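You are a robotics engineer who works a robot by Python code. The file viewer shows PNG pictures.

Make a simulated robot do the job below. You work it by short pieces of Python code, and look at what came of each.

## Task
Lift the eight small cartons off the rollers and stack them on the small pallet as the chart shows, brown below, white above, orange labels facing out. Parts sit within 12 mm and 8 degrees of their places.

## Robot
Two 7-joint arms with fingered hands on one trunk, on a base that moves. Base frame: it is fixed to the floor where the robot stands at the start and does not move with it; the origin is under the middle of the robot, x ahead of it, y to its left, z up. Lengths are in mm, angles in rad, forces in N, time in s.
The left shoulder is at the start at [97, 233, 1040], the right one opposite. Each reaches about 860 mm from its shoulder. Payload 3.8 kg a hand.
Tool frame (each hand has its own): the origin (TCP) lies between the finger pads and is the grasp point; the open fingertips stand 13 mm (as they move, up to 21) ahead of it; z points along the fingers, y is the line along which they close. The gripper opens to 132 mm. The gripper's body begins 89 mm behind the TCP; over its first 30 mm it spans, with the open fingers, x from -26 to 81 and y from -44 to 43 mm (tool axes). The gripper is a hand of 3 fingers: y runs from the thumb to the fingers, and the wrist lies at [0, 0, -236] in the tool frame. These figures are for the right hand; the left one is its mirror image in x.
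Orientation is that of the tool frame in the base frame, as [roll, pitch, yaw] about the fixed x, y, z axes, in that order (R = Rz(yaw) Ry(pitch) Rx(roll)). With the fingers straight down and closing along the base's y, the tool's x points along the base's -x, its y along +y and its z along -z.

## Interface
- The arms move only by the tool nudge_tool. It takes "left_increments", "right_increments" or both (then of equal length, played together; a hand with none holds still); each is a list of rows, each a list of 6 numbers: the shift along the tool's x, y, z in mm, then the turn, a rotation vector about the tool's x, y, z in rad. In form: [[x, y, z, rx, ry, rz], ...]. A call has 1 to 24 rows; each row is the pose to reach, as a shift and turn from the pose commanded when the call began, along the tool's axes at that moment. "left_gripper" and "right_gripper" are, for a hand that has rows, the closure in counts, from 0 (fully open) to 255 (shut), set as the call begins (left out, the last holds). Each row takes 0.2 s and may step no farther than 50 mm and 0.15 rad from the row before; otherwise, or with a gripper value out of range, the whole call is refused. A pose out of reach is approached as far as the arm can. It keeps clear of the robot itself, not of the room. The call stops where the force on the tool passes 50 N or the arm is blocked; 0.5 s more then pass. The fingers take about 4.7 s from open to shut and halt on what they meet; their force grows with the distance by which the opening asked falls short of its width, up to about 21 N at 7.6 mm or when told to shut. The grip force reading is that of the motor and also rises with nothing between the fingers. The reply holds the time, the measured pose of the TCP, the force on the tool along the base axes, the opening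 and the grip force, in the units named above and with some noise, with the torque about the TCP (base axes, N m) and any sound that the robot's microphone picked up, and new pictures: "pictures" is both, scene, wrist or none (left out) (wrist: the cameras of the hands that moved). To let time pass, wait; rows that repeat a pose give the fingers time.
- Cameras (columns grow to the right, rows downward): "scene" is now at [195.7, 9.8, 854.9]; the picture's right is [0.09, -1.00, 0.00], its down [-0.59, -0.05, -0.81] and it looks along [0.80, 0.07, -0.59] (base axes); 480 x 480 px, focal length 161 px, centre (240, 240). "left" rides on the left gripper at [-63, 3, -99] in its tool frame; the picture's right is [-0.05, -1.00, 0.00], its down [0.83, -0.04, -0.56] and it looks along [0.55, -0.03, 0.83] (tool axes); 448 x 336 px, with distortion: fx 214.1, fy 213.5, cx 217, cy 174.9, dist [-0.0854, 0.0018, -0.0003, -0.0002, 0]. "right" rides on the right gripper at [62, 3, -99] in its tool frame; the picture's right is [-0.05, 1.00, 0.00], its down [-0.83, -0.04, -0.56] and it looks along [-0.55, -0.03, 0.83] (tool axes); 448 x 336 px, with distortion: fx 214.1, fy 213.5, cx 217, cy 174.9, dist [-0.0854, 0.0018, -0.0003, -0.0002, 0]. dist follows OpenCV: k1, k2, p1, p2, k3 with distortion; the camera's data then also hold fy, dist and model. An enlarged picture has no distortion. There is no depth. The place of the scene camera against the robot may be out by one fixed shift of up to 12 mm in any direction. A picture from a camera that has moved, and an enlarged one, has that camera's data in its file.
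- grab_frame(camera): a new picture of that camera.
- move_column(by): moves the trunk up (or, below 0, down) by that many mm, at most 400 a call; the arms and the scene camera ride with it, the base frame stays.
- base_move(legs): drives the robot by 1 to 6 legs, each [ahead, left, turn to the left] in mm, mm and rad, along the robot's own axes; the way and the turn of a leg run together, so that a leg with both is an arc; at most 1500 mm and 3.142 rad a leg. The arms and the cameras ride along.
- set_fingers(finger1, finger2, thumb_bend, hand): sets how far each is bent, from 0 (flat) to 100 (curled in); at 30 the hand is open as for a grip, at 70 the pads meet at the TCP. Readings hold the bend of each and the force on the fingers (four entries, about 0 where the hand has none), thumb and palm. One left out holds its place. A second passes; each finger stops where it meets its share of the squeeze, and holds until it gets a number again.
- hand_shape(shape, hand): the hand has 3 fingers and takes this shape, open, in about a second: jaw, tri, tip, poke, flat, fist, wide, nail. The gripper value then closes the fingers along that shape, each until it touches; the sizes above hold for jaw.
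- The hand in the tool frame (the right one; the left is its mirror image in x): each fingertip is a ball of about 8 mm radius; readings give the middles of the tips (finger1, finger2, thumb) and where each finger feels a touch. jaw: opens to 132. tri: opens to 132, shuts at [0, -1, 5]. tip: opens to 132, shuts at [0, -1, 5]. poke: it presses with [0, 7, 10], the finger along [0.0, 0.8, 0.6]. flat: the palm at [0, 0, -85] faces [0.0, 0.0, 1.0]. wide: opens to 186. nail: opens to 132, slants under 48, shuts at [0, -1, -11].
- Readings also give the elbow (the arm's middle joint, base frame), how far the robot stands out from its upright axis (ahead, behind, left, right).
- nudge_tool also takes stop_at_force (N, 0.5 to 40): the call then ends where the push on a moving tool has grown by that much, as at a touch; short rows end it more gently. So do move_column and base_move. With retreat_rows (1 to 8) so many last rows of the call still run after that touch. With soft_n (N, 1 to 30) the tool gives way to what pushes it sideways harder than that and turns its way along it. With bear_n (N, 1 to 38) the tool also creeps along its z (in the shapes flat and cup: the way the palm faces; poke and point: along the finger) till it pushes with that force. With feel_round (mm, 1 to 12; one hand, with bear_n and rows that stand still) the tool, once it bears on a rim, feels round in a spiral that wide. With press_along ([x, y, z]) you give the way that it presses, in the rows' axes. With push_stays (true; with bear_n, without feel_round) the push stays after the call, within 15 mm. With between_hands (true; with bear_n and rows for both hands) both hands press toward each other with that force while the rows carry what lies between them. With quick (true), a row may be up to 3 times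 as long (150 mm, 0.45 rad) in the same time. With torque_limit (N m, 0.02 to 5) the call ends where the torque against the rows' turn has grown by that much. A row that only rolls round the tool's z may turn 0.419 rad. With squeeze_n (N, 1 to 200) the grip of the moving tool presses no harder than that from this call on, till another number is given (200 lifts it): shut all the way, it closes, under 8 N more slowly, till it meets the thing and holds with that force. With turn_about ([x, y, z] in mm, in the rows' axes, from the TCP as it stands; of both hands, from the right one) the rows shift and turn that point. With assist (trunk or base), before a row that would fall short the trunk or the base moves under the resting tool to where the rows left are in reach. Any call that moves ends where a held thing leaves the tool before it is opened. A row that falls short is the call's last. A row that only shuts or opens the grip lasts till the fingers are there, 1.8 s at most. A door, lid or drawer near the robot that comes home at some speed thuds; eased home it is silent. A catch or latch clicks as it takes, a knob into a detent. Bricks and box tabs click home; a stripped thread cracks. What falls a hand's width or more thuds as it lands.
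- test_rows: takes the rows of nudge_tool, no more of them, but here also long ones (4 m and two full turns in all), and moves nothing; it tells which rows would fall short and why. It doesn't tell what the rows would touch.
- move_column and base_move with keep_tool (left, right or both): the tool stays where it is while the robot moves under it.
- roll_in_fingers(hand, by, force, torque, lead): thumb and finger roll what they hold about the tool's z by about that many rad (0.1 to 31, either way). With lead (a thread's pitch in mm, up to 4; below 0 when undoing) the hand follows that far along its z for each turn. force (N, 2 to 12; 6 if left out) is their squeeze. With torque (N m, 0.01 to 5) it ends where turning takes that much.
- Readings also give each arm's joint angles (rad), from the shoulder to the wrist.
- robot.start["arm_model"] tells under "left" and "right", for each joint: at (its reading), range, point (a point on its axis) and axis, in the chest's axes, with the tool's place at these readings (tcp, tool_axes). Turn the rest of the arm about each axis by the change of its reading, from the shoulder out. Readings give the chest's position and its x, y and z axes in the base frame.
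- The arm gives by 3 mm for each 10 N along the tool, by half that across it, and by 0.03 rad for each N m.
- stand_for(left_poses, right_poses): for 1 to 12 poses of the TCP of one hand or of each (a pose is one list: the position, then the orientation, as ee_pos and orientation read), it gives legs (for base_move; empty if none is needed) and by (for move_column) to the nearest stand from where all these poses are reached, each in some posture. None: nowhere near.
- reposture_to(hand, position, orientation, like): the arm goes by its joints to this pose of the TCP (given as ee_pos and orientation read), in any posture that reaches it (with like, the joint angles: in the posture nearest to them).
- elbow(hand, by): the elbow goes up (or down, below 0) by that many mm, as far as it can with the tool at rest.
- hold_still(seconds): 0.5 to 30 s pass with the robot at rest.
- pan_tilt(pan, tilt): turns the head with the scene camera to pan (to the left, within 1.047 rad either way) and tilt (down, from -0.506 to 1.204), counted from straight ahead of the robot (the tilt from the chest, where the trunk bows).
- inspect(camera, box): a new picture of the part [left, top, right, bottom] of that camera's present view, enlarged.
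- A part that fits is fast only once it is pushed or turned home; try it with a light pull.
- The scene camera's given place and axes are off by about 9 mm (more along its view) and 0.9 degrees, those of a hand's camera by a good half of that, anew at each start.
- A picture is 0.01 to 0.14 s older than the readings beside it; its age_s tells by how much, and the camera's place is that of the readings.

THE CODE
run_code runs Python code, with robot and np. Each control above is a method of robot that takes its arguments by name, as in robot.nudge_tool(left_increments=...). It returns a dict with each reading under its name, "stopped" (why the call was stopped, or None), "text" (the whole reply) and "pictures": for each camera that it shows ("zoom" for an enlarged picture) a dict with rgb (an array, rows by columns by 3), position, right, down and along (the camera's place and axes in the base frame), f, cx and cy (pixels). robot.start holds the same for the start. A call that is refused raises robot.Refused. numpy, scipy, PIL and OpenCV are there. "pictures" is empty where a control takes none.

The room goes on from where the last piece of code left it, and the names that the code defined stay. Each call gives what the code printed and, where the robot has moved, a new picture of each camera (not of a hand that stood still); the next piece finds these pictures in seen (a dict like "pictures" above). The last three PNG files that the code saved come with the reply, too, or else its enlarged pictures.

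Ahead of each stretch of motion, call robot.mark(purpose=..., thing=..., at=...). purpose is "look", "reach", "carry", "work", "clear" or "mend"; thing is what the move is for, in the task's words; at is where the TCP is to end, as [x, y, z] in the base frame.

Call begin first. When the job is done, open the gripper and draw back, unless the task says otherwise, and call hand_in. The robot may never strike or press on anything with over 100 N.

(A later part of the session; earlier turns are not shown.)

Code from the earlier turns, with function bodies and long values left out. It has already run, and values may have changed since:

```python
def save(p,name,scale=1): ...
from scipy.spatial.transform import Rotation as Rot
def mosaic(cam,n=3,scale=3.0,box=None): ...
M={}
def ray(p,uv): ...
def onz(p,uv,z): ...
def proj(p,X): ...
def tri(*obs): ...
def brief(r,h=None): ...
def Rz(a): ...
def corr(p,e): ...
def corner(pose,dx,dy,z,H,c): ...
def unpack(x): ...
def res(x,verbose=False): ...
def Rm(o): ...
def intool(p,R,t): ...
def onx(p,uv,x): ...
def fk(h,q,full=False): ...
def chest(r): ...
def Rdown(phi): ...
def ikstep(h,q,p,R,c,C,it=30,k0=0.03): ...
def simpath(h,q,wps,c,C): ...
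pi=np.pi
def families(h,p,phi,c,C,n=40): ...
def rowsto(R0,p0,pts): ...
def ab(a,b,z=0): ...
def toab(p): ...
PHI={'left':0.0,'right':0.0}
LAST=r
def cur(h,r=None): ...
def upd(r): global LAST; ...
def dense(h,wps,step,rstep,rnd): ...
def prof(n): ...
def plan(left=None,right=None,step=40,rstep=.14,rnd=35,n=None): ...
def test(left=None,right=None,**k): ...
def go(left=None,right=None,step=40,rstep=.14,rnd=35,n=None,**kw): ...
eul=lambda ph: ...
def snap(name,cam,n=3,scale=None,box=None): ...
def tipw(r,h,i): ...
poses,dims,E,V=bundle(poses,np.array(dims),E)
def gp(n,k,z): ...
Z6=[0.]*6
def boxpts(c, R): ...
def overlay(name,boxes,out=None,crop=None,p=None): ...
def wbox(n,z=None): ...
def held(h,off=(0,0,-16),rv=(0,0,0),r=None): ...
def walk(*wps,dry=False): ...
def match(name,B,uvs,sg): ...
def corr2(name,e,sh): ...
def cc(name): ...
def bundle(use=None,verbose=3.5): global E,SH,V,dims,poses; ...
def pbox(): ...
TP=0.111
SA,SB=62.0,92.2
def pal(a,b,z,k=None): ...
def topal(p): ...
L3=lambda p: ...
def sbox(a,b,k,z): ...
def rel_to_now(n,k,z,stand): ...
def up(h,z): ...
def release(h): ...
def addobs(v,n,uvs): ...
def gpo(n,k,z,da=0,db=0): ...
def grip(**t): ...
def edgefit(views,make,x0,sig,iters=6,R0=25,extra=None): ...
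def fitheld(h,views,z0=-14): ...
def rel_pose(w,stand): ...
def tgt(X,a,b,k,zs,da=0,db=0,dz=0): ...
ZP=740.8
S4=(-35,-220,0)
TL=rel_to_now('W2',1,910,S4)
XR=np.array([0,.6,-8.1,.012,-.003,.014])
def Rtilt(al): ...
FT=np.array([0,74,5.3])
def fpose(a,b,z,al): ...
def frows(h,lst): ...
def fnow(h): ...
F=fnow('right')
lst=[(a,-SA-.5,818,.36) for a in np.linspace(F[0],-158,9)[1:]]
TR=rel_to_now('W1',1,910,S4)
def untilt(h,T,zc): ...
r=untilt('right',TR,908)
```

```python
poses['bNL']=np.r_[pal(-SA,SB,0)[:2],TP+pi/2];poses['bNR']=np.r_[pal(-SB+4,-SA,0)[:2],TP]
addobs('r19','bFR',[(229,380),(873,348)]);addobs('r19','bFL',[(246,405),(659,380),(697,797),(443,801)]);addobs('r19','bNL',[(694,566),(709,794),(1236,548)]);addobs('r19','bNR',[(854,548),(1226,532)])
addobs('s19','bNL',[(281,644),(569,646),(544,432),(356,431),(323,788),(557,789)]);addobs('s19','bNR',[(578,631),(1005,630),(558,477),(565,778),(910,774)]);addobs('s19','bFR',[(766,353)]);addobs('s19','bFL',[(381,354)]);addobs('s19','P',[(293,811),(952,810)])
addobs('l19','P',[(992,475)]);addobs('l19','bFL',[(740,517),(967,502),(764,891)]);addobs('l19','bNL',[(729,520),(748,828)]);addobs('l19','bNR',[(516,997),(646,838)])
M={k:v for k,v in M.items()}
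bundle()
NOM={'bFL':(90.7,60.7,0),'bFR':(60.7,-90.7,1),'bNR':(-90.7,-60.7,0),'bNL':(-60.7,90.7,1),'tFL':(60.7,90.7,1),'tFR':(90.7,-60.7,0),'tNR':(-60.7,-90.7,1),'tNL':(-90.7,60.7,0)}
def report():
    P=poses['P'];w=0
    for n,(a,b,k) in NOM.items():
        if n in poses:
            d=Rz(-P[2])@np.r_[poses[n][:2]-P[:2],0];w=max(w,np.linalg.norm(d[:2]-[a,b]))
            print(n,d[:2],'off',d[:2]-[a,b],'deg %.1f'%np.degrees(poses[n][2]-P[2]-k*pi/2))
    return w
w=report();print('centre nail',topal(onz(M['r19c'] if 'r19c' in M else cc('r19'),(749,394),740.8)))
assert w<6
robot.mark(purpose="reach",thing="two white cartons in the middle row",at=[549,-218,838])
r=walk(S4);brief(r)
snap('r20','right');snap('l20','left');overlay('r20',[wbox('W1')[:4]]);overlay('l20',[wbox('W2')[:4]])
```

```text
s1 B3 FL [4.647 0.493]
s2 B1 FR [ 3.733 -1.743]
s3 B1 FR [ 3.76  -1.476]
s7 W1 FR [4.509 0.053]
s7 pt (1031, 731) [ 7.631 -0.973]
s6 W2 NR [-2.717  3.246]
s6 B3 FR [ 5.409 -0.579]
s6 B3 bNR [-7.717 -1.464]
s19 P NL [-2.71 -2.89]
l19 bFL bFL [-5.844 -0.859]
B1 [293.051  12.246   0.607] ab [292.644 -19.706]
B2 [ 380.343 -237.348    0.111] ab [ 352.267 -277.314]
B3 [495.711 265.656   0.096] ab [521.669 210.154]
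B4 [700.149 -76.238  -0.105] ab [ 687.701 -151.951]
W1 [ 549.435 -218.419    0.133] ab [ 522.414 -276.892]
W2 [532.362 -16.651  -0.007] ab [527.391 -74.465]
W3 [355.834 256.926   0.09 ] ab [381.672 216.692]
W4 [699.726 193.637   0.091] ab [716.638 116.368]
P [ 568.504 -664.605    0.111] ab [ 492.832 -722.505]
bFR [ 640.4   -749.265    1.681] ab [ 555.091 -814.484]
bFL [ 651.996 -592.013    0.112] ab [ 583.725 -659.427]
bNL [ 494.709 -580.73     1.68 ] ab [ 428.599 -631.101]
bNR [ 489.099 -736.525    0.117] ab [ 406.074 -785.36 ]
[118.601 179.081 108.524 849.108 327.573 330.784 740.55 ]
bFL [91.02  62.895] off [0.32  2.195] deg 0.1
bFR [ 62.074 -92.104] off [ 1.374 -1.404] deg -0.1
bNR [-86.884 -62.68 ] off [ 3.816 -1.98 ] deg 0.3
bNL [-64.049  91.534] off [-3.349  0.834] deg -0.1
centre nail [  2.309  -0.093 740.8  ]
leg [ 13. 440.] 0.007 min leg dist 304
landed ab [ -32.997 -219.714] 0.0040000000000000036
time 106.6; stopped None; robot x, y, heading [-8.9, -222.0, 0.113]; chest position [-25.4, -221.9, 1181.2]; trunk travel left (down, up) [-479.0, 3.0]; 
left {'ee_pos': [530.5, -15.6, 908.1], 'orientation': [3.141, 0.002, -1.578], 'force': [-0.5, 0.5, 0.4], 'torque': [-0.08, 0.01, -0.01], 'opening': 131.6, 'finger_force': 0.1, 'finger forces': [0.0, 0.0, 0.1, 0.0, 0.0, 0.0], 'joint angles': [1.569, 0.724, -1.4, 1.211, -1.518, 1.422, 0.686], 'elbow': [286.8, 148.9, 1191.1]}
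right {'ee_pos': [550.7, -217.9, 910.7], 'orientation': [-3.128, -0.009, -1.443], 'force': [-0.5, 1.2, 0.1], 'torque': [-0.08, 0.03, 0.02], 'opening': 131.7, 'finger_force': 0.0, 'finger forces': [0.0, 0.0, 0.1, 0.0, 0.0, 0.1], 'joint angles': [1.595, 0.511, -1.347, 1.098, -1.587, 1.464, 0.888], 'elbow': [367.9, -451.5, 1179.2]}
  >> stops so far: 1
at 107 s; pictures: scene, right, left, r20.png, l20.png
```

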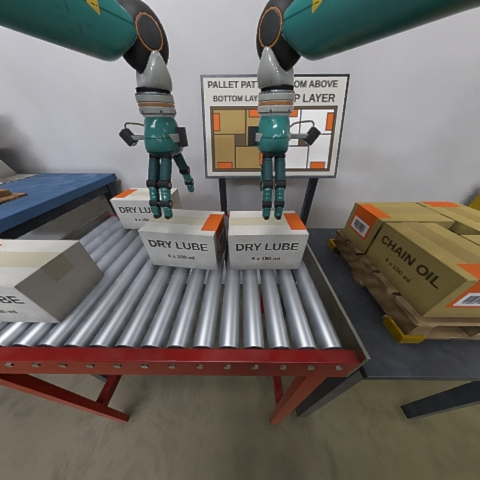

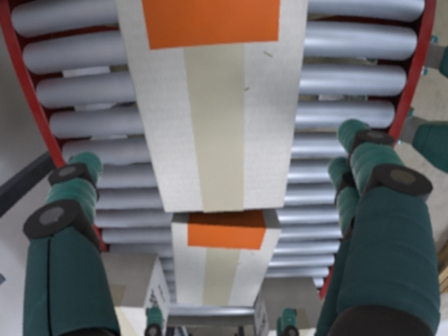

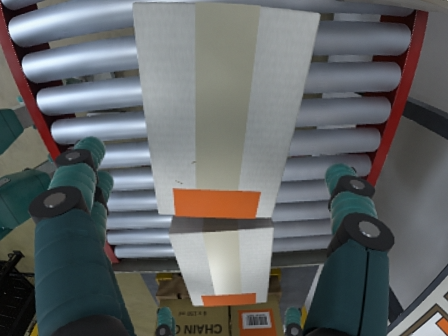

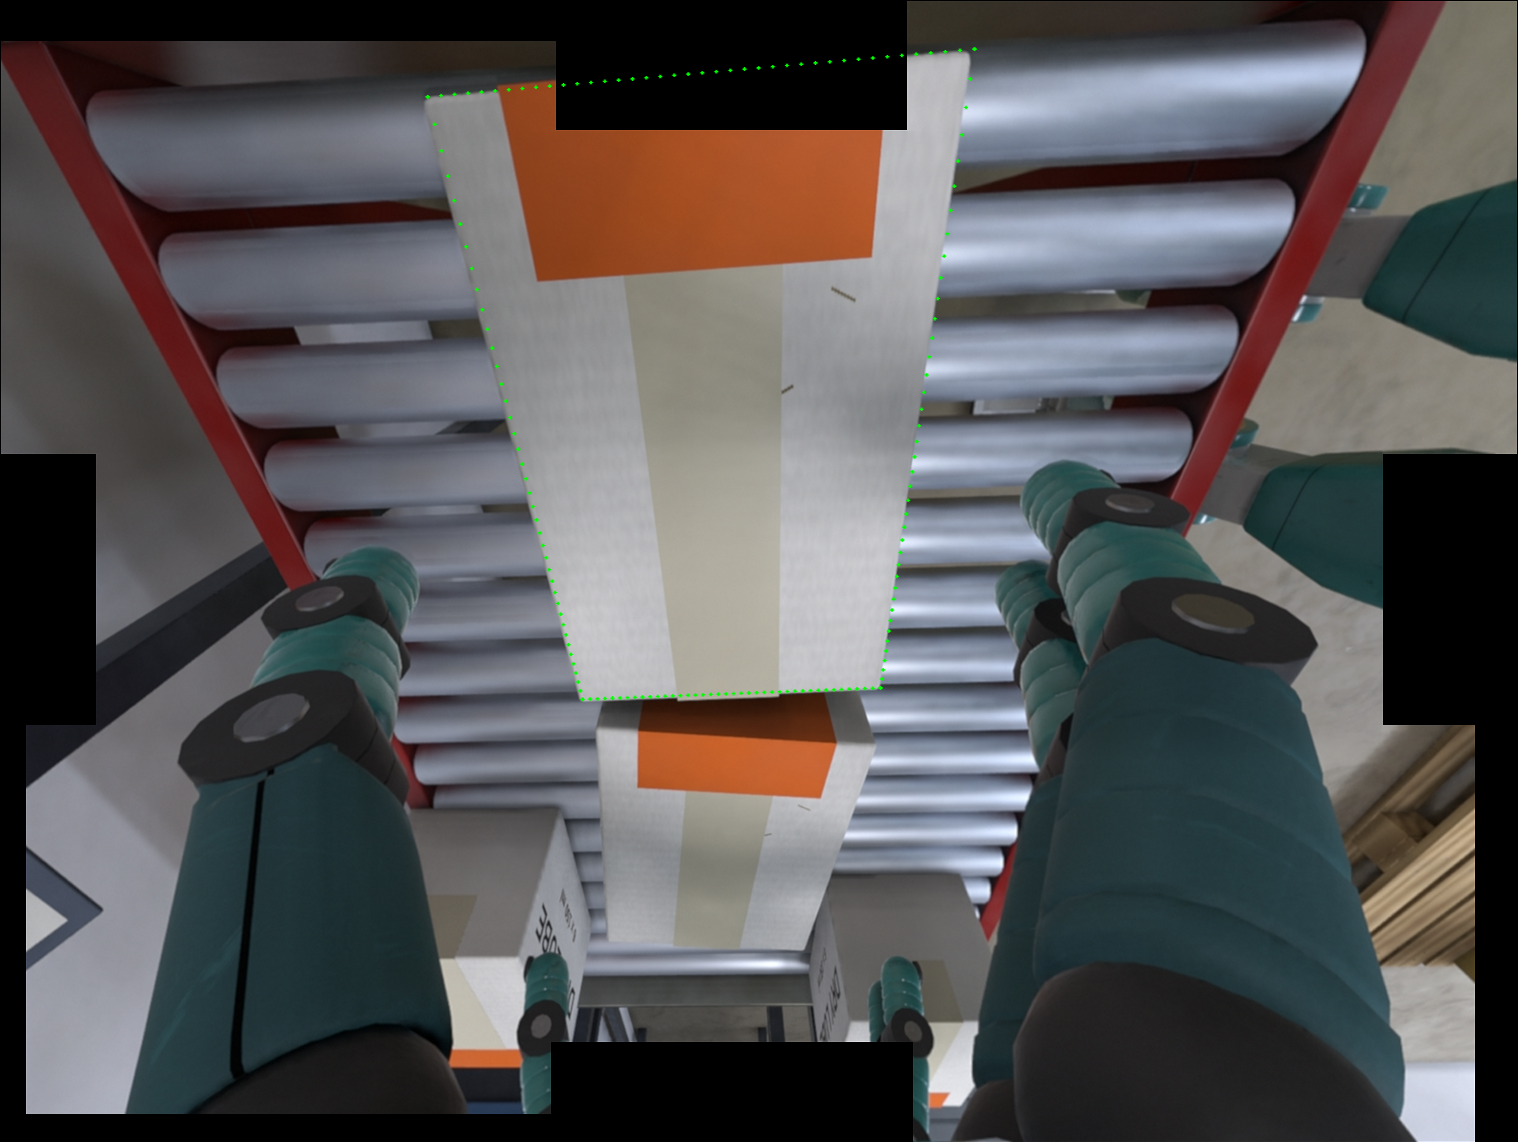

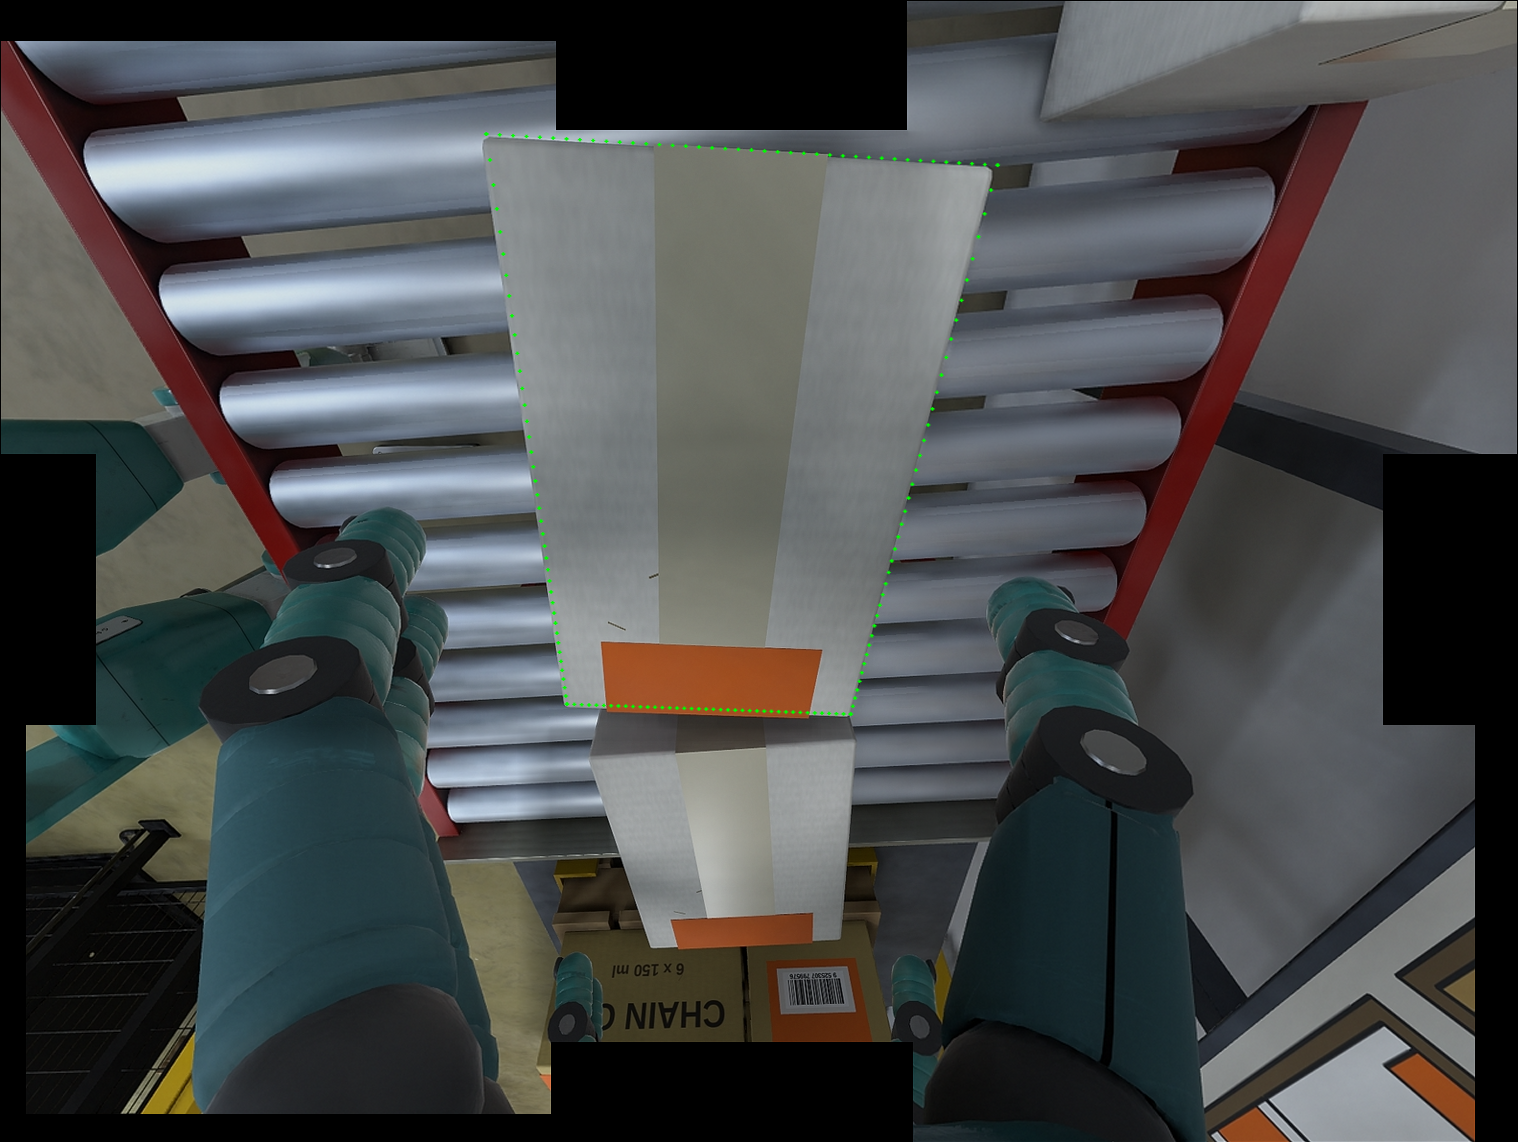

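```python
ZG=835.
r=go(left=[gpo('W2',1,875,-.5),gpo('W2',1,ZG,-.5)],right=[gpo('W1',1,875,.5),gpo('W1',1,ZG,.5)],step=16,rnd=10);brief(r)
assert not r['stopped'] and max(abs(r['left_force'][2]),abs(r['right_force'][2]))<4
r=upd(robot.nudge_tool(left_increments=[Z6],right_increments=[Z6],left_gripper=255,right_gripper=255));brief(r)
for h in PHI: print(r.get(h+'_touch'),r[h+'_fingertips'])
assert min(r['left_finger forces'][4],r['right_finger forces'][4])>15
robot.mark(purpose="carry",thing="two white cartons to the far places, top layer",at=L3(pal(SA,SB,943)))
r=go(left=[up('left',900)],right=[up('right',900)],step=14);brief(r)
for h in PHI: print(r.get(h+'_touch'),r[h+'_fingertips'])
snap('r21','right');snap('l21','left');snap('s21','scene')
XL=fitheld('left',['l21','s21'],-12);XR=fitheld('right',['r21','s21'],-12)
overlay('s21',[held('left',XL[:3],XL[3:]),held('right',XR[:3],XR[3:])],crop=(300,300,1100,900))
```

```text
time 108.4; stopped None; robot x, y, heading [-8.9, -222.3, 0.113]; chest position [-25.5, -225.1, 1180.9]; trunk travel left (down, up) [-479.0, 3.0]; 
left {'ee_pos': [531.3, -17.5, 836.1], 'orientation': [3.141, 0.004, -1.58], 'force': [0.0, 0.7, -0.2], 'torque': [0.0, 0.02, -0.03], 'opening': 131.6, 'finger_force': 0.0, 'finger forces': [0.0, 0.1, 0.0, 0.0, 0.1, 0.0], 'joint angles': [1.47, 0.648, -1.438, 1.126, -1.578, 1.314, 0.656], 'elbow': [286.3, 137.2, 1149.4]}
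right {'ee_pos': [550.7, -219.0, 833.7], 'orientation': [-3.14, 0.0, -1.434], 'force': [-0.1, -0.2, 0.7], 'torque': [-0.02, -0.01, 0.02], 'opening': 131.7, 'finger_force': 0.1, 'finger forces': [0.0, 0.0, 0.0, 0.0, 0.1, 0.0], 'joint angles': [1.492, 0.438, -1.389, 0.997, -1.634, 1.354, 0.833], 'elbow': [362.5, -441.7, 1137.7]}
  >> left joints allow a turn about the tool's z of: [3.665, -2.269]
  >> right joints allow a turn about the tool's z of: [2.094, -3.84]
  >> stops so far: 1
time 109.7; stopped None; robot x, y, heading [-8.8, -222.3, 0.113]; chest position [-25.3, -225.1, 1180.9]; trunk travel left (down, up) [-479.0, 3.0]; 
left {'ee_pos': [530.8, -17.8, 836.7], 'orientation': [3.135, 0.0, -1.578], 'force': [2.3, -0.7, 0.3], 'torque': [-0.04, 0.16, 0.01], 'opening': 116.9, 'finger_force': 20.9, 'finger forces': [9.6, 9.4, 0.0, 0.1, 21.1, 0.1], 'joint angles': [1.47, 0.646, -1.436, 1.121, -1.576, 1.318, 0.654], 'elbow': [287.2, 137.3, 1147.7]}
right {'ee_pos': [550.8, -219.5, 834.3], 'orientation': [-3.14, 0.0, -1.435], 'force': [1.1, 1.1, -0.3], 'torque': [-0.02, 0.05, 0.0], 'opening': 118.5, 'finger_force': 21.3, 'finger forces': [10.4, 10.7, 0.0, 0.0, 22.1, 0.1], 'joint angles': [1.492, 0.438, -1.389, 0.995, -1.634, 1.356, 0.833], 'elbow': [362.5, -441.7, 1137.7]}
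  >> left joints allow a turn about the tool's z of: [3.665, -2.269]
  >> right joints allow a turn about the tool's z of: [2.094, -3.84]
  >> stops so far: 1
[[-12.1, 58.2, 6.1], [12.0, 59.1, 6.1], [0.4, -59.0, -13.7]] [[-11.9, 64.5, 6.1], [11.8, 64.5, 5.7], [-0.2, -66.5, 4.0]]
[[11.5, 59.7, 6.0], [-12.4, 60.2, 5.6], [-0.4, -58.8, -14.8]] [[12.1, 65.2, 5.9], [-11.9, 65.0, 6.0], [-0.1, -64.8, 5.4]]
time 112.3; stopped None; robot x, y, heading [-8.9, -222.3, 0.113]; chest position [-23.9, -224.5, 1181.7]; trunk travel left (down, up) [-479.0, 3.0]; 
left {'ee_pos': [530.9, -17.5, 897.9], 'orientation': [-3.139, 0.001, -1.577], 'force': [-0.1, 0.0, -8.3], 'torque': [0.01, -0.01, 0.0], 'opening': 115.9, 'finger_force': 21.0, 'finger forces': [11.0, 11.2, 0.0, 0.0, 21.4, 0.0], 'joint angles': [1.552, 0.717, -1.401, 1.211, -1.536, 1.403, 0.689], 'elbow': [286.4, 148.0, 1184.7]}
right {'ee_pos': [550.0, -219.0, 899.8], 'orientation': [3.136, 0.0, -1.435], 'force': [0.6, -0.4, -8.9], 'torque': [-0.01, 0.02, 0.03], 'opening': 118.2, 'finger_force': 21.0, 'finger forces': [11.0, 11.1, 0.0, 0.0, 21.8, 0.1], 'joint angles': [1.58, 0.503, -1.349, 1.079, -1.58, 1.457, 0.866], 'elbow': [367.6, -451.9, 1171.6]}
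  >> left joints allow a turn about the tool's z of: [3.665, -2.269]
  >> right joints allow a turn about the tool's z of: [2.094, -3.84]
  >> stops so far: 1
[[-11.6, 59.5, 6.1], [12.3, 59.0, 6.2], [0.4, -59.2, -12.3]] [[-12.1, 65.3, 5.8], [11.8, 64.5, 5.7], [0.0, -65.4, 4.3]]
[[12.7, 60.1, 4.8], [-11.5, 60.0, 4.5], [0.4, -58.3, -15.0]] [[12.1, 65.2, 5.9], [-11.9, 65.0, 6.0], [-0.1, -64.8, 5.4]]
left [ -1.937  -1.18  -12.372  -0.007   0.011  -0.006] 209 0.53
right [ -2.087   1.024 -12.923   0.004   0.002   0.001] 220 0.49
at 112 s; pictures: scene, right, left, r21.png, l21.png, s21.png
```

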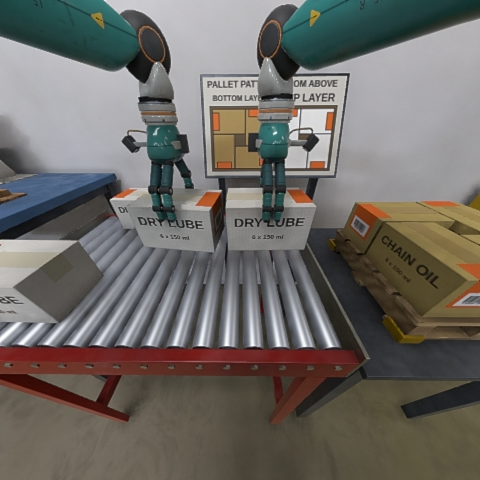

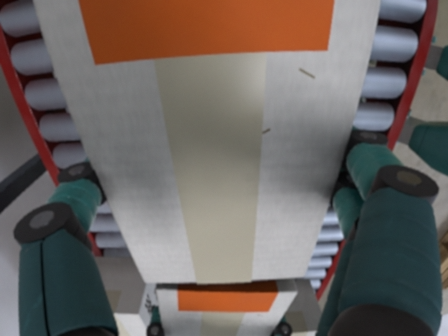

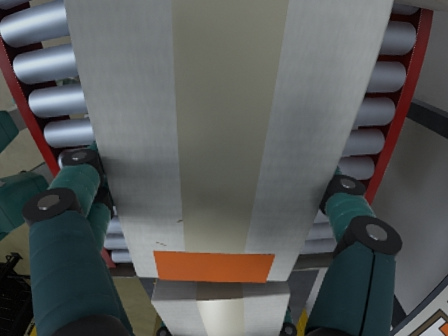

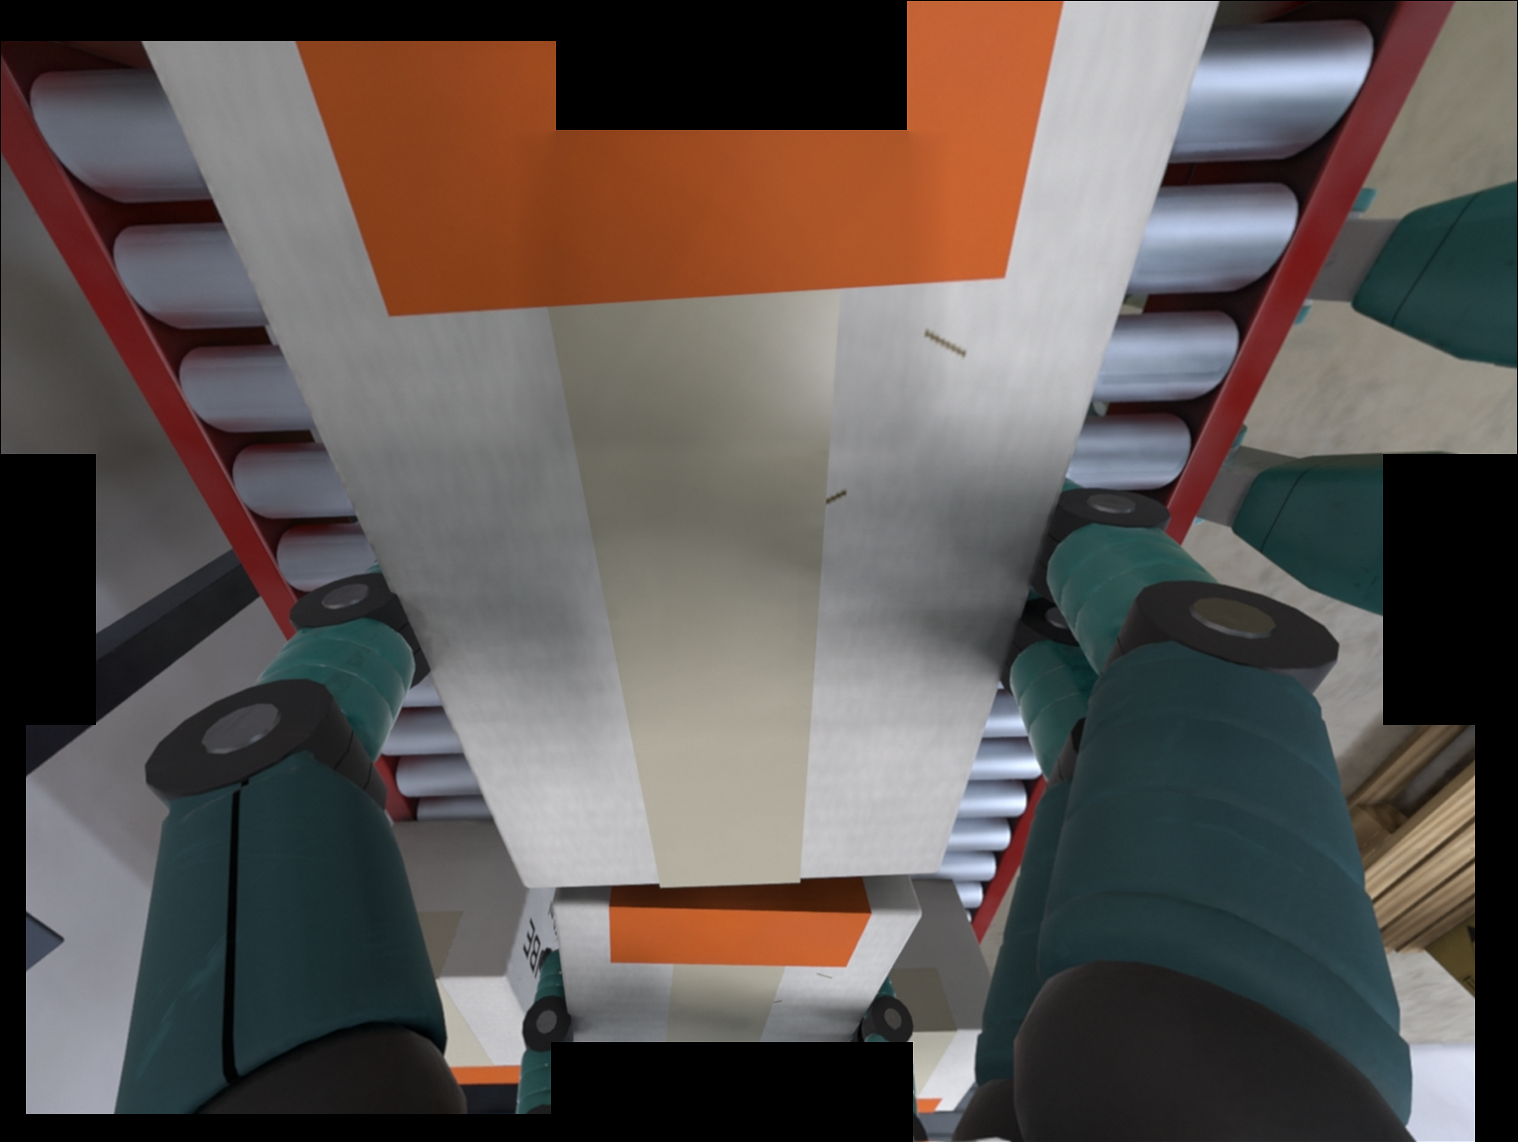

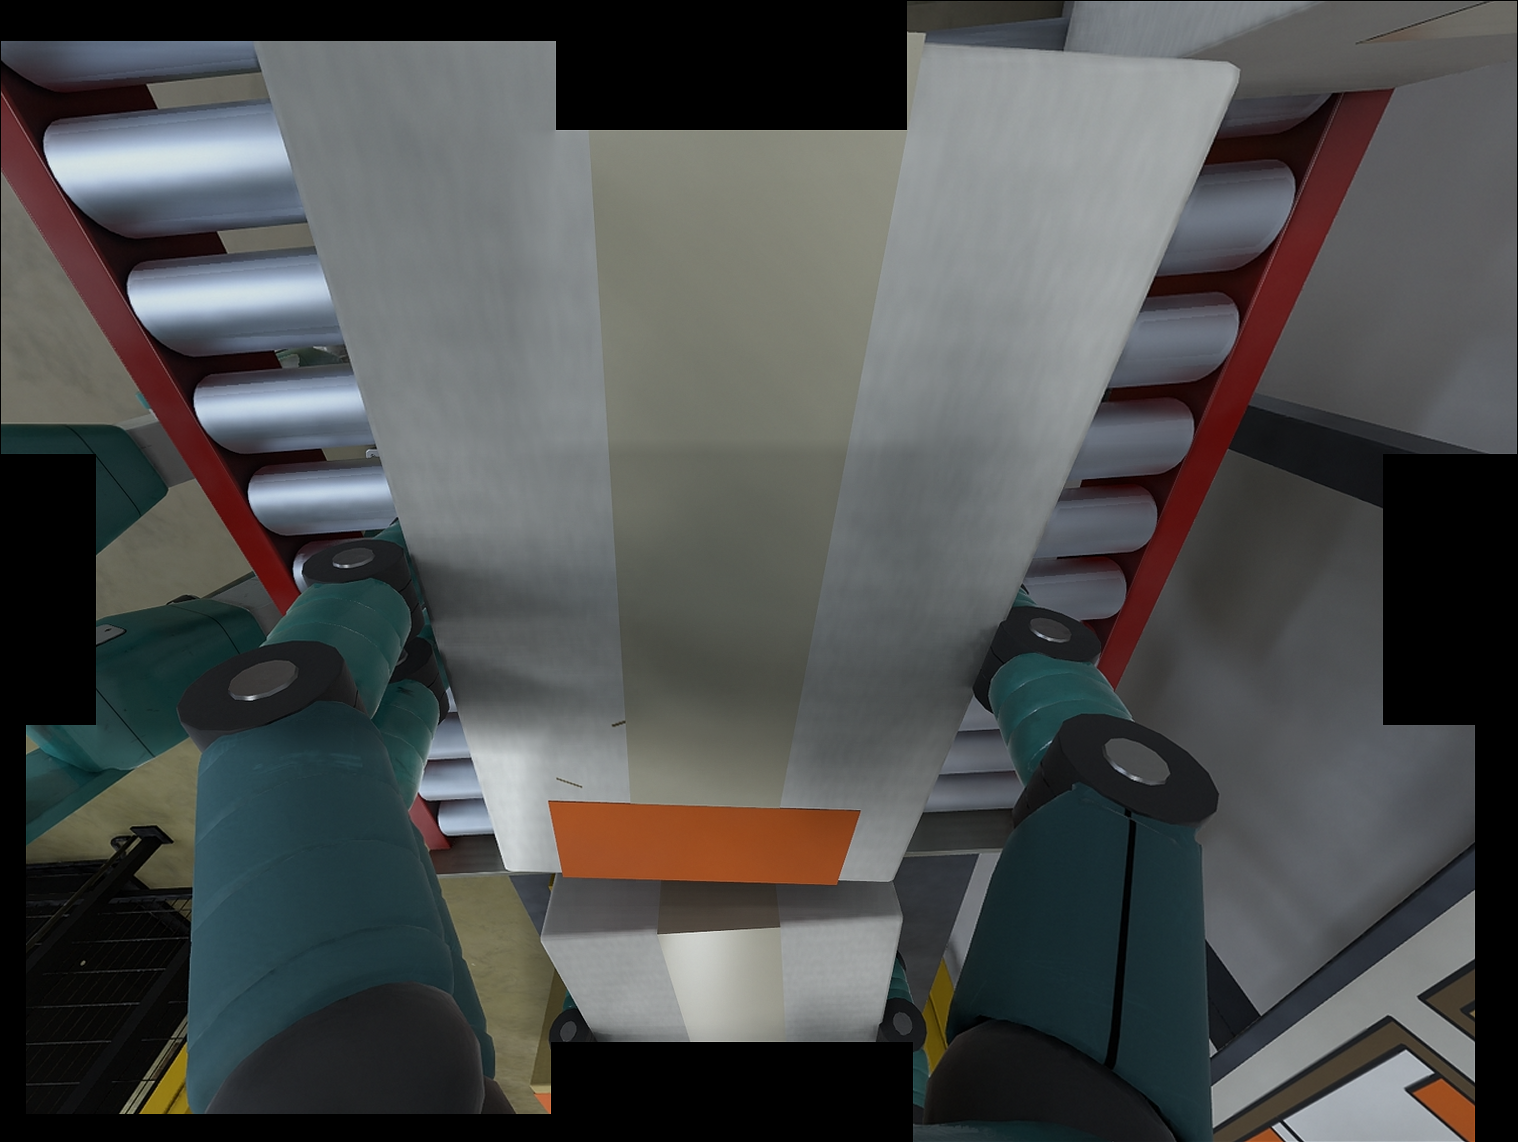

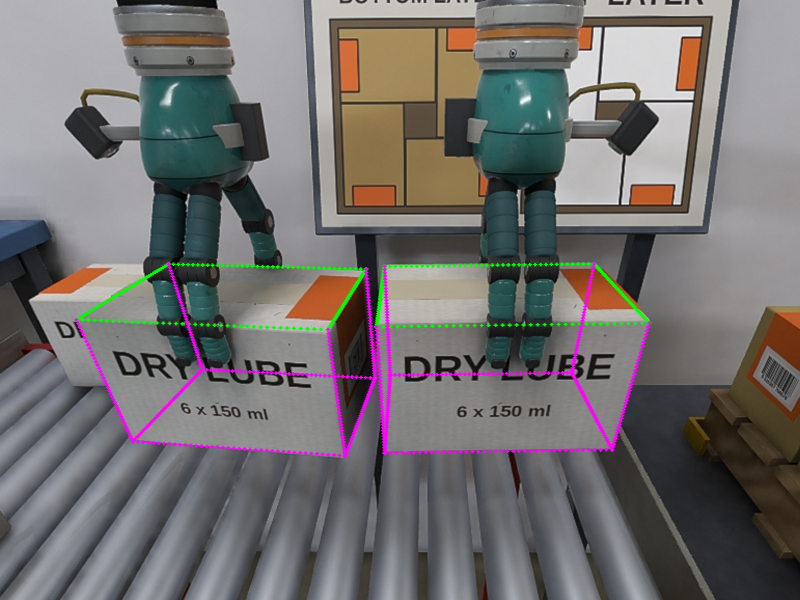

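```python
S5=(25,-735,0);ZB=849.0
wr=rel_pose(pal(SB,-SA-80,978,1),S5);wl=rel_pose(pal(SA,SB,978,2),S5)
mid=(np.array(up('right',900))*.2+wr*.8);mid[2]=940
r=go(left=[wl],right=[mid,wr],step=30,rstep=.13);brief(r)
assert not r['stopped'] and r['left_force'][2]<-6 and r['right_force'][2]<-6
r=walk((-52,-400,0),S5);brief(r)
snap('r22','right');snap('l22','left');snap('s22','scene')
XL2=fitheld('left',['l22','s22'],-12);XR2=fitheld('right',['r22','s22'],-13)
def mbox(n): q=poses[n];return boxpts(np.array([q[0],q[1],849. if n[0]=='b' else 957.]),Rz(q[2]))
overlay('s22',[held('left',XL2[:3],XL2[3:]),held('right',XR2[:3],XR2[3:]),pbox(),mbox('bNL'),mbox('bNR')],crop=(200,300,1300,1200))
import os;os.remove('r22.png');os.remove('l22.png')
```

```text
time 116.4; stopped None; robot x, y, heading [-8.9, -222.3, 0.113]; chest position [-23.9, -224.7, 1181.8]; trunk travel left (down, up) [-479.0, 3.0]; 
left {'ee_pos': [506.2, -59.5, 979.0], 'orientation': [3.141, 0.0, 0.11], 'force': [-0.1, 0.0, -7.8], 'torque': [-0.02, 0.03, 0.0], 'opening': 114.8, 'finger_force': 21.2, 'finger forces': [10.8, 11.0, 0.1, 0.0, 20.9, 0.1], 'joint angles': [1.693, 0.749, -1.379, 1.36, -1.447, 1.511, 2.525], 'elbow': [287.9, 143.6, 1230.6]}
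right {'ee_pos': [562.3, -289.3, 977.6], 'orientation': [-3.14, -0.002, -1.461], 'force': [0.5, 0.5, -8.6], 'torque': [-0.04, -0.02, 0.01], 'opening': 118.2, 'finger_force': 20.8, 'finger forces': [11.1, 11.2, 0.0, 0.0, 21.8, 0.0], 'joint angles': [1.642, 0.717, -1.297, 1.208, -1.511, 1.567, 0.831], 'elbow': [362.0, -507.3, 1217.2]}
  >> left joints allow a turn about the tool's z of: [5.411, -0.524]
  >> right joints allow a turn about the tool's z of: [2.094, -3.84]
  >> stops so far: 1
leg [ -19. -180.] -0.004 min leg dist 310
leg [  77. -335.] 0.0 min leg dist 307
landed ab [  21.109 -736.467] 0.0
time 121.8; stopped None; robot x, y, heading [101.1, -729.8, 0.109]; chest position [88.2, -728.1, 1182.3]; trunk travel left (down, up) [-479.0, 3.0]; 
left {'ee_pos': [618.6, -563.9, 978.8], 'orientation': [-3.141, 0.002, 0.106], 'force': [0.0, 0.7, -8.7], 'torque': [0.03, 0.0, -0.03], 'opening': 114.9, 'finger_force': 21.2, 'finger forces': [10.3, 11.5, 0.0, 0.0, 20.9, 0.0], 'joint angles': [1.693, 0.747, -1.379, 1.356, -1.447, 1.511, 2.524], 'elbow': [400.7, -359.3, 1227.4]}
right {'ee_pos': [673.7, -793.7, 977.5], 'orientation': [-3.14, 0.0, -1.466], 'force': [0.8, 0.1, -8.0], 'torque': [0.02, 0.01, 0.01], 'opening': 118.2, 'finger_force': 20.6, 'finger forces': [11.3, 10.9, 0.0, 0.0, 21.7, 0.0], 'joint angles': [1.642, 0.716, -1.297, 1.204, -1.511, 1.567, 0.829], 'elbow': [471.2, -1016.1, 1212.4]}
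  >> stops so far: 1
left [ -0.903  -0.2   -12.774   0.016   0.011  -0.008] 222 0.52
right [ -0.882  -0.255 -14.351   0.008  -0.004   0.003] 208 0.63
at 122 s; pictures: scene, right, left, s22.png
```

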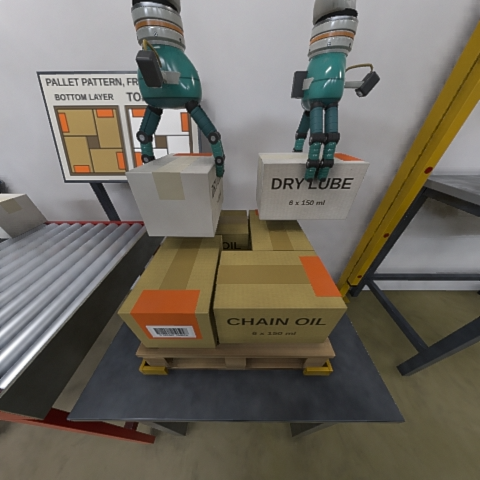

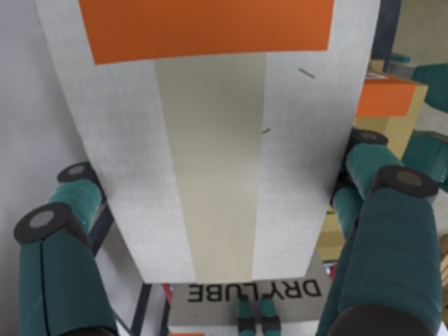

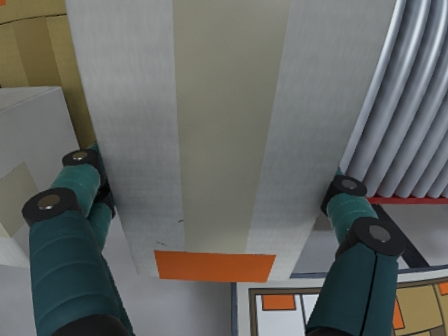

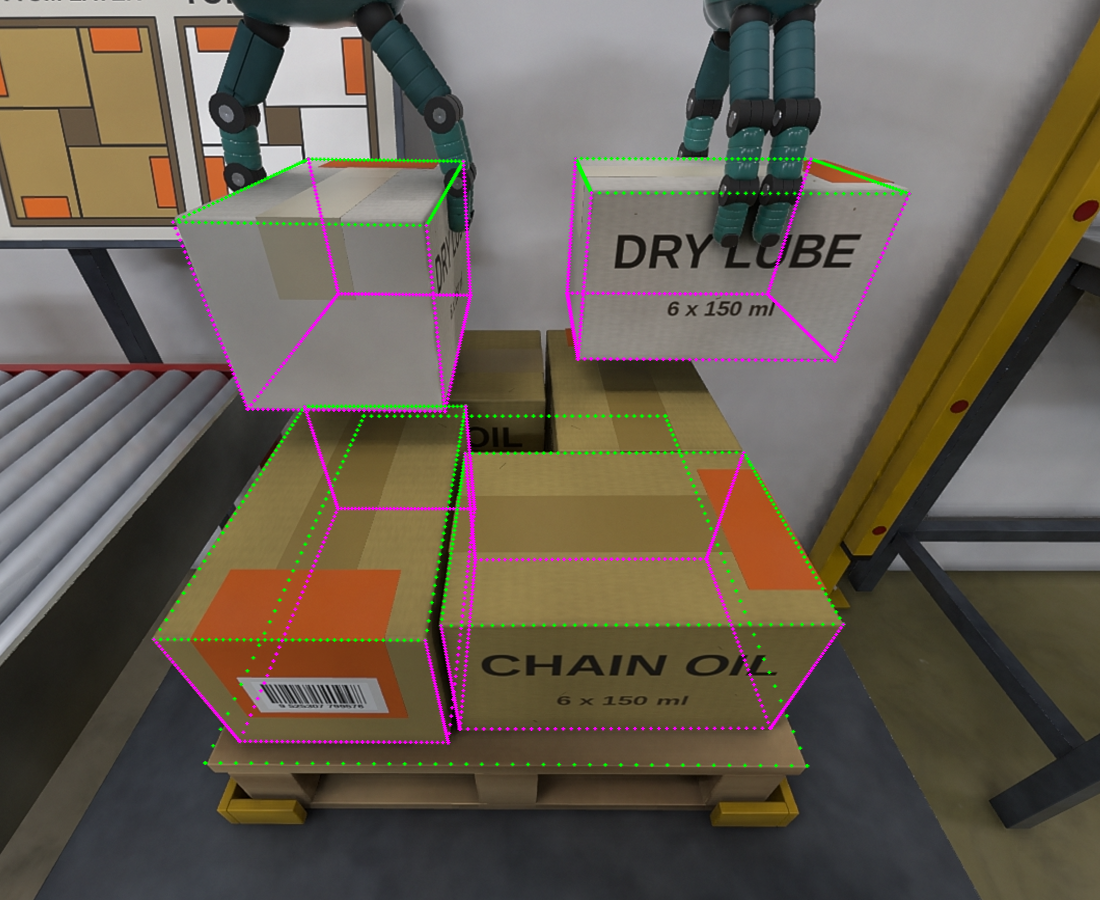

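```python
def robrel(name):
    p=cc(name);x,y,h=M[name]['r']['robot x, y, heading'] if 'r' in M[name] else (1.9,1.6,.003)
    M[name+'R']=intool(p,Rz(h),np.array([x,y,0]));return name+'R'
print('thigh tip',tri((robrel('r20'),(1385,258)),(robrel('l7'),(264,522)),(robrel('r15'),(1082,415)),(robrel('l3'),(375,265))))
print('thigh seam',tri((robrel('l3'),(190,190)),(robrel('r15'),(1225,460)),(robrel('l1'),(770,657))))
print('knee disc',tri((robrel('r3'),(1010,435)),(robrel('r15'),(1070,352))),tri((robrel('l7'),(297,452)),(robrel('l3'),(445,205))))
print('blue leg',toab(onz(cc('s12'),(88,982),0)),toab(onz(cc('s12'),(50,968),0)))
print('blue corner',toab(tri(('l1c',(180,515)),(M.__setitem__('s12c',cc('s12')) or 's12c',(130,808)))[0]))
XL=(XL+XL2)/2;XR=(XR+XR2)/2
robot.mark(purpose="carry",thing="white carton to the far left place, top layer",at=L3(tgt(XL,SA,SB,2,ZB)))
r=go(left=[tgt(XL,SA,SB,2,ZB,dz=5)],step=12);print(topal(r['left_ee_pos']))
assert not r['stopped']
r=go(left=[tgt(XL,SA,SB,2,ZB,dz=-4)],step=3,stop_at_force=8);brief(r,'left');print(topal(r['left_ee_pos']))
snap('s23','scene',2,4,[100,120,380,380]);overlay('s23',[sbox(SA,SB,2,957)])
```

```text
thigh tip (array([ 57.677, -96.68 , 529.941]), [1.5, 5.1, 4.5, 2.2])
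thigh seam (array([  7.909, -88.214, 640.388]), [4.7, 1.7, 4.7])
knee disc (array([  51.253, -147.185,  447.25 ]), [8.2, 8.2]) (array([ 58.412, -44.8  , 452.287]), [1.7, 1.7])
blue leg [ 393.103 1462.853    0.   ] [ 392.89  1581.708    0.   ]
blue corner [353.712 407.952 846.722]
[ 62.358  89.141 948.7  ]
time 124.9; stopped stopped in row 5 (left hand): the force on the tool changed by as much as was asked; the commanded pose now lies on the row's line, as far along as the tool got; robot x, y, heading [101.3, -730.2, 0.109]; chest position [88.1, -729.1, 1180.4]; trunk travel left (down, up) [-479.0, 3.0]; 
left {'ee_pos': [622.1, -568.2, 946.9], 'orientation': [3.13, -0.001, 0.105], 'force': [0.8, 0.5, -4.8], 'torque': [-0.12, -0.03, -0.01], 'opening': 114.8, 'finger_force': 20.4, 'finger forces': [9.7, 11.2, 0.0, 0.0, 20.6, 0.0], 'joint angles': [1.644, 0.728, -1.395, 1.351, -1.48, 1.454, 2.524], 'elbow': [402.6, -363.0, 1212.3]}
  >> left joints allow a turn about the tool's z of: [5.411, -0.524]
  >> stops so far: 1
  >> stopped in row 5 (left hand): the force on the tool changed by as much as was asked; the commanded pose now lies on the row's line, as far along as the tool got
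[ 63.43   90.632 946.9  ]
at 125 s; pictures: scene, left, s23.png
```

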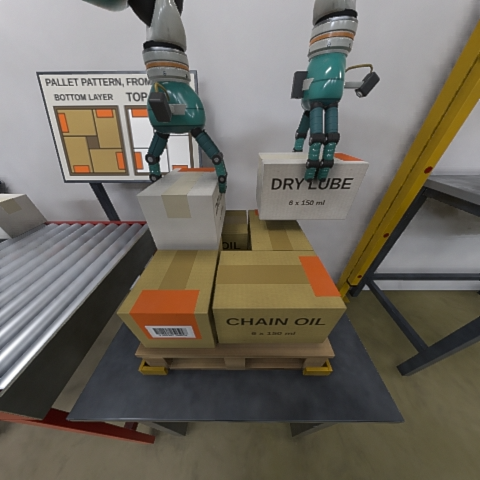

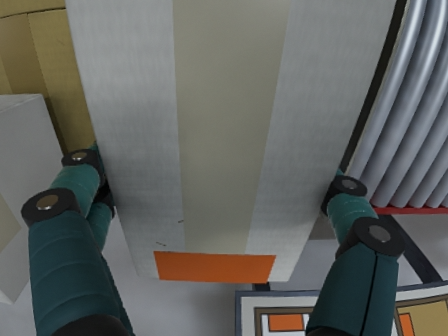

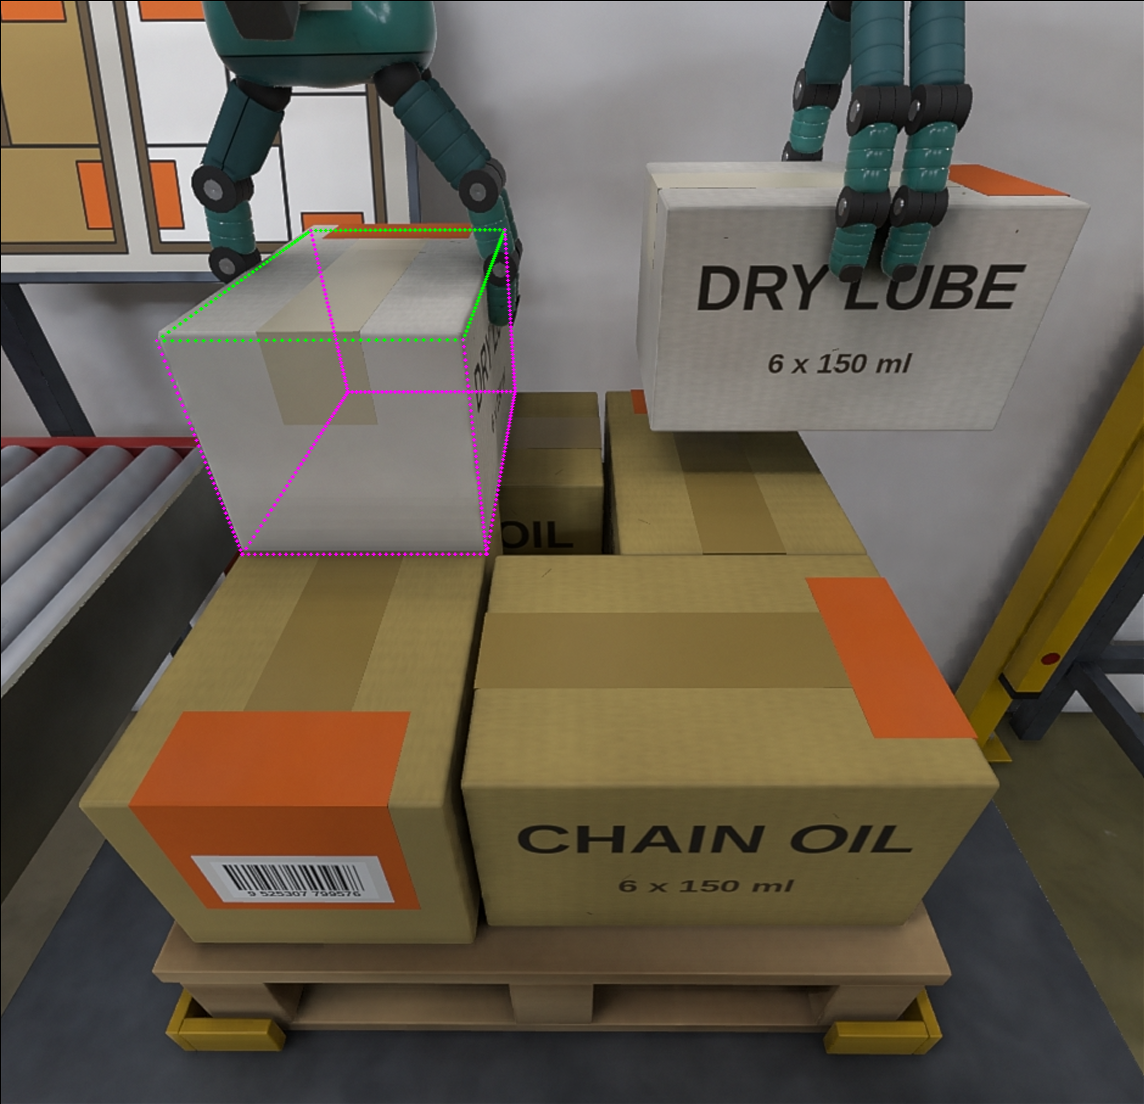

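```python
S6=(70,30,.6)
TL=rel_to_now('W3',1,1005,S6);TR=rel_to_now('W4',1,1005,S6)
wl=pal(0,120,1005,1.3)
robot.mark(purpose="clear",thing="white carton on the far left place",at=L3(wl))
r=release('left');print(r['left_fingertips'],r['left_finger forces']);assert r['left_opening']>127
r=go(left=[up('left',998),wl],step=30,rnd=15,left_gripper=0);brief(r,'left')
robot.mark(purpose="carry",thing="white carton to the far right place, top layer",at=L3(tgt(XR,SB,-SA,1,ZB)))
r=go(right=[tgt(XR,SB-.5,-SA,1,ZB,db=-12,dz=14),tgt(XR,SB-.5,-SA,1,ZB,db=-1,dz=6)],step=16,rnd=10);print(topal(r['right_ee_pos']),r['right_force'])
assert not r['stopped']
r=go(right=[tgt(XR,SB-.5,-SA,1,ZB,dz=-3)],step=3,stop_at_force=9);brief(r,'right');print(topal(r['right_ee_pos']))
snap('s24','scene',2,4,[100,120,380,380]);overlay('s24',[sbox(SA,SB,2,957.5),sbox(SB,-SA,1,957.5)])
```

```text
[[-11.7, 74.2, 5.4], [12.1, 73.5, 5.1], [-0.5, -73.7, 4.9]] [0.0, 0.0, 0.0, 0.0, 0.2, 0.0]
time 129.2; stopped None; robot x, y, heading [101.2, -730.2, 0.109]; chest position [87.7, -729.3, 1180.5]; trunk travel left (down, up) [-479.0, 3.0]; 
left {'ee_pos': [554.4, -545.0, 1005.6], 'orientation': [-3.137, -0.003, -0.992], 'force': [0.0, -0.3, -0.4], 'torque': [0.0, -0.04, 0.02], 'opening': 131.0, 'finger_force': 0.0, 'finger forces': [0.1, 0.0, 0.0, 0.1, 0.0, 0.1], 'joint angles': [1.66, 0.934, -1.293, 1.696, -1.443, 1.557, 1.585], 'elbow': [367.8, -307.4, 1238.9]}
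  >> left joints allow a turn about the tool's z of: [4.538, -1.396]
  >> stops so far: 1
[ 92.133 -64.402 947.6  ] [0.6, -0.1, -8.0]
time 132.8; stopped stopped in row 5 (right hand): the force on the tool changed by as much as was asked; the commanded pose now lies on the row's line, as far along as the tool got; robot x, y, heading [101.2, -730.1, 0.109]; chest position [87.4, -728.3, 1181.9]; trunk travel left (down, up) [-479.0, 3.0]; 
right {'ee_pos': [668.1, -719.1, 944.9], 'orientation': [3.132, -0.003, -1.456], 'force': [-0.3, 0.3, -6.3], 'torque': [-0.03, 0.06, 0.01], 'opening': 115.9, 'finger_force': 21.0, 'finger forces': [11.8, 9.7, 0.0, 0.0, 21.0, 0.1], 'joint angles': [1.653, 0.496, -1.325, 1.037, -1.539, 1.529, 0.866], 'elbow': [475.6, -948.9, 1194.6]}
  >> right joints allow a turn about the tool's z of: [2.094, -3.84]
  >> stops so far: 1
  >> stopped in row 5 (right hand): the force on the tool changed by as much as was asked; the commanded pose now lies on the row's line, as far along as the tool got
[ 92.431 -64.435 944.9  ]
at 133 s; pictures: scene, right, left, s24.png
```

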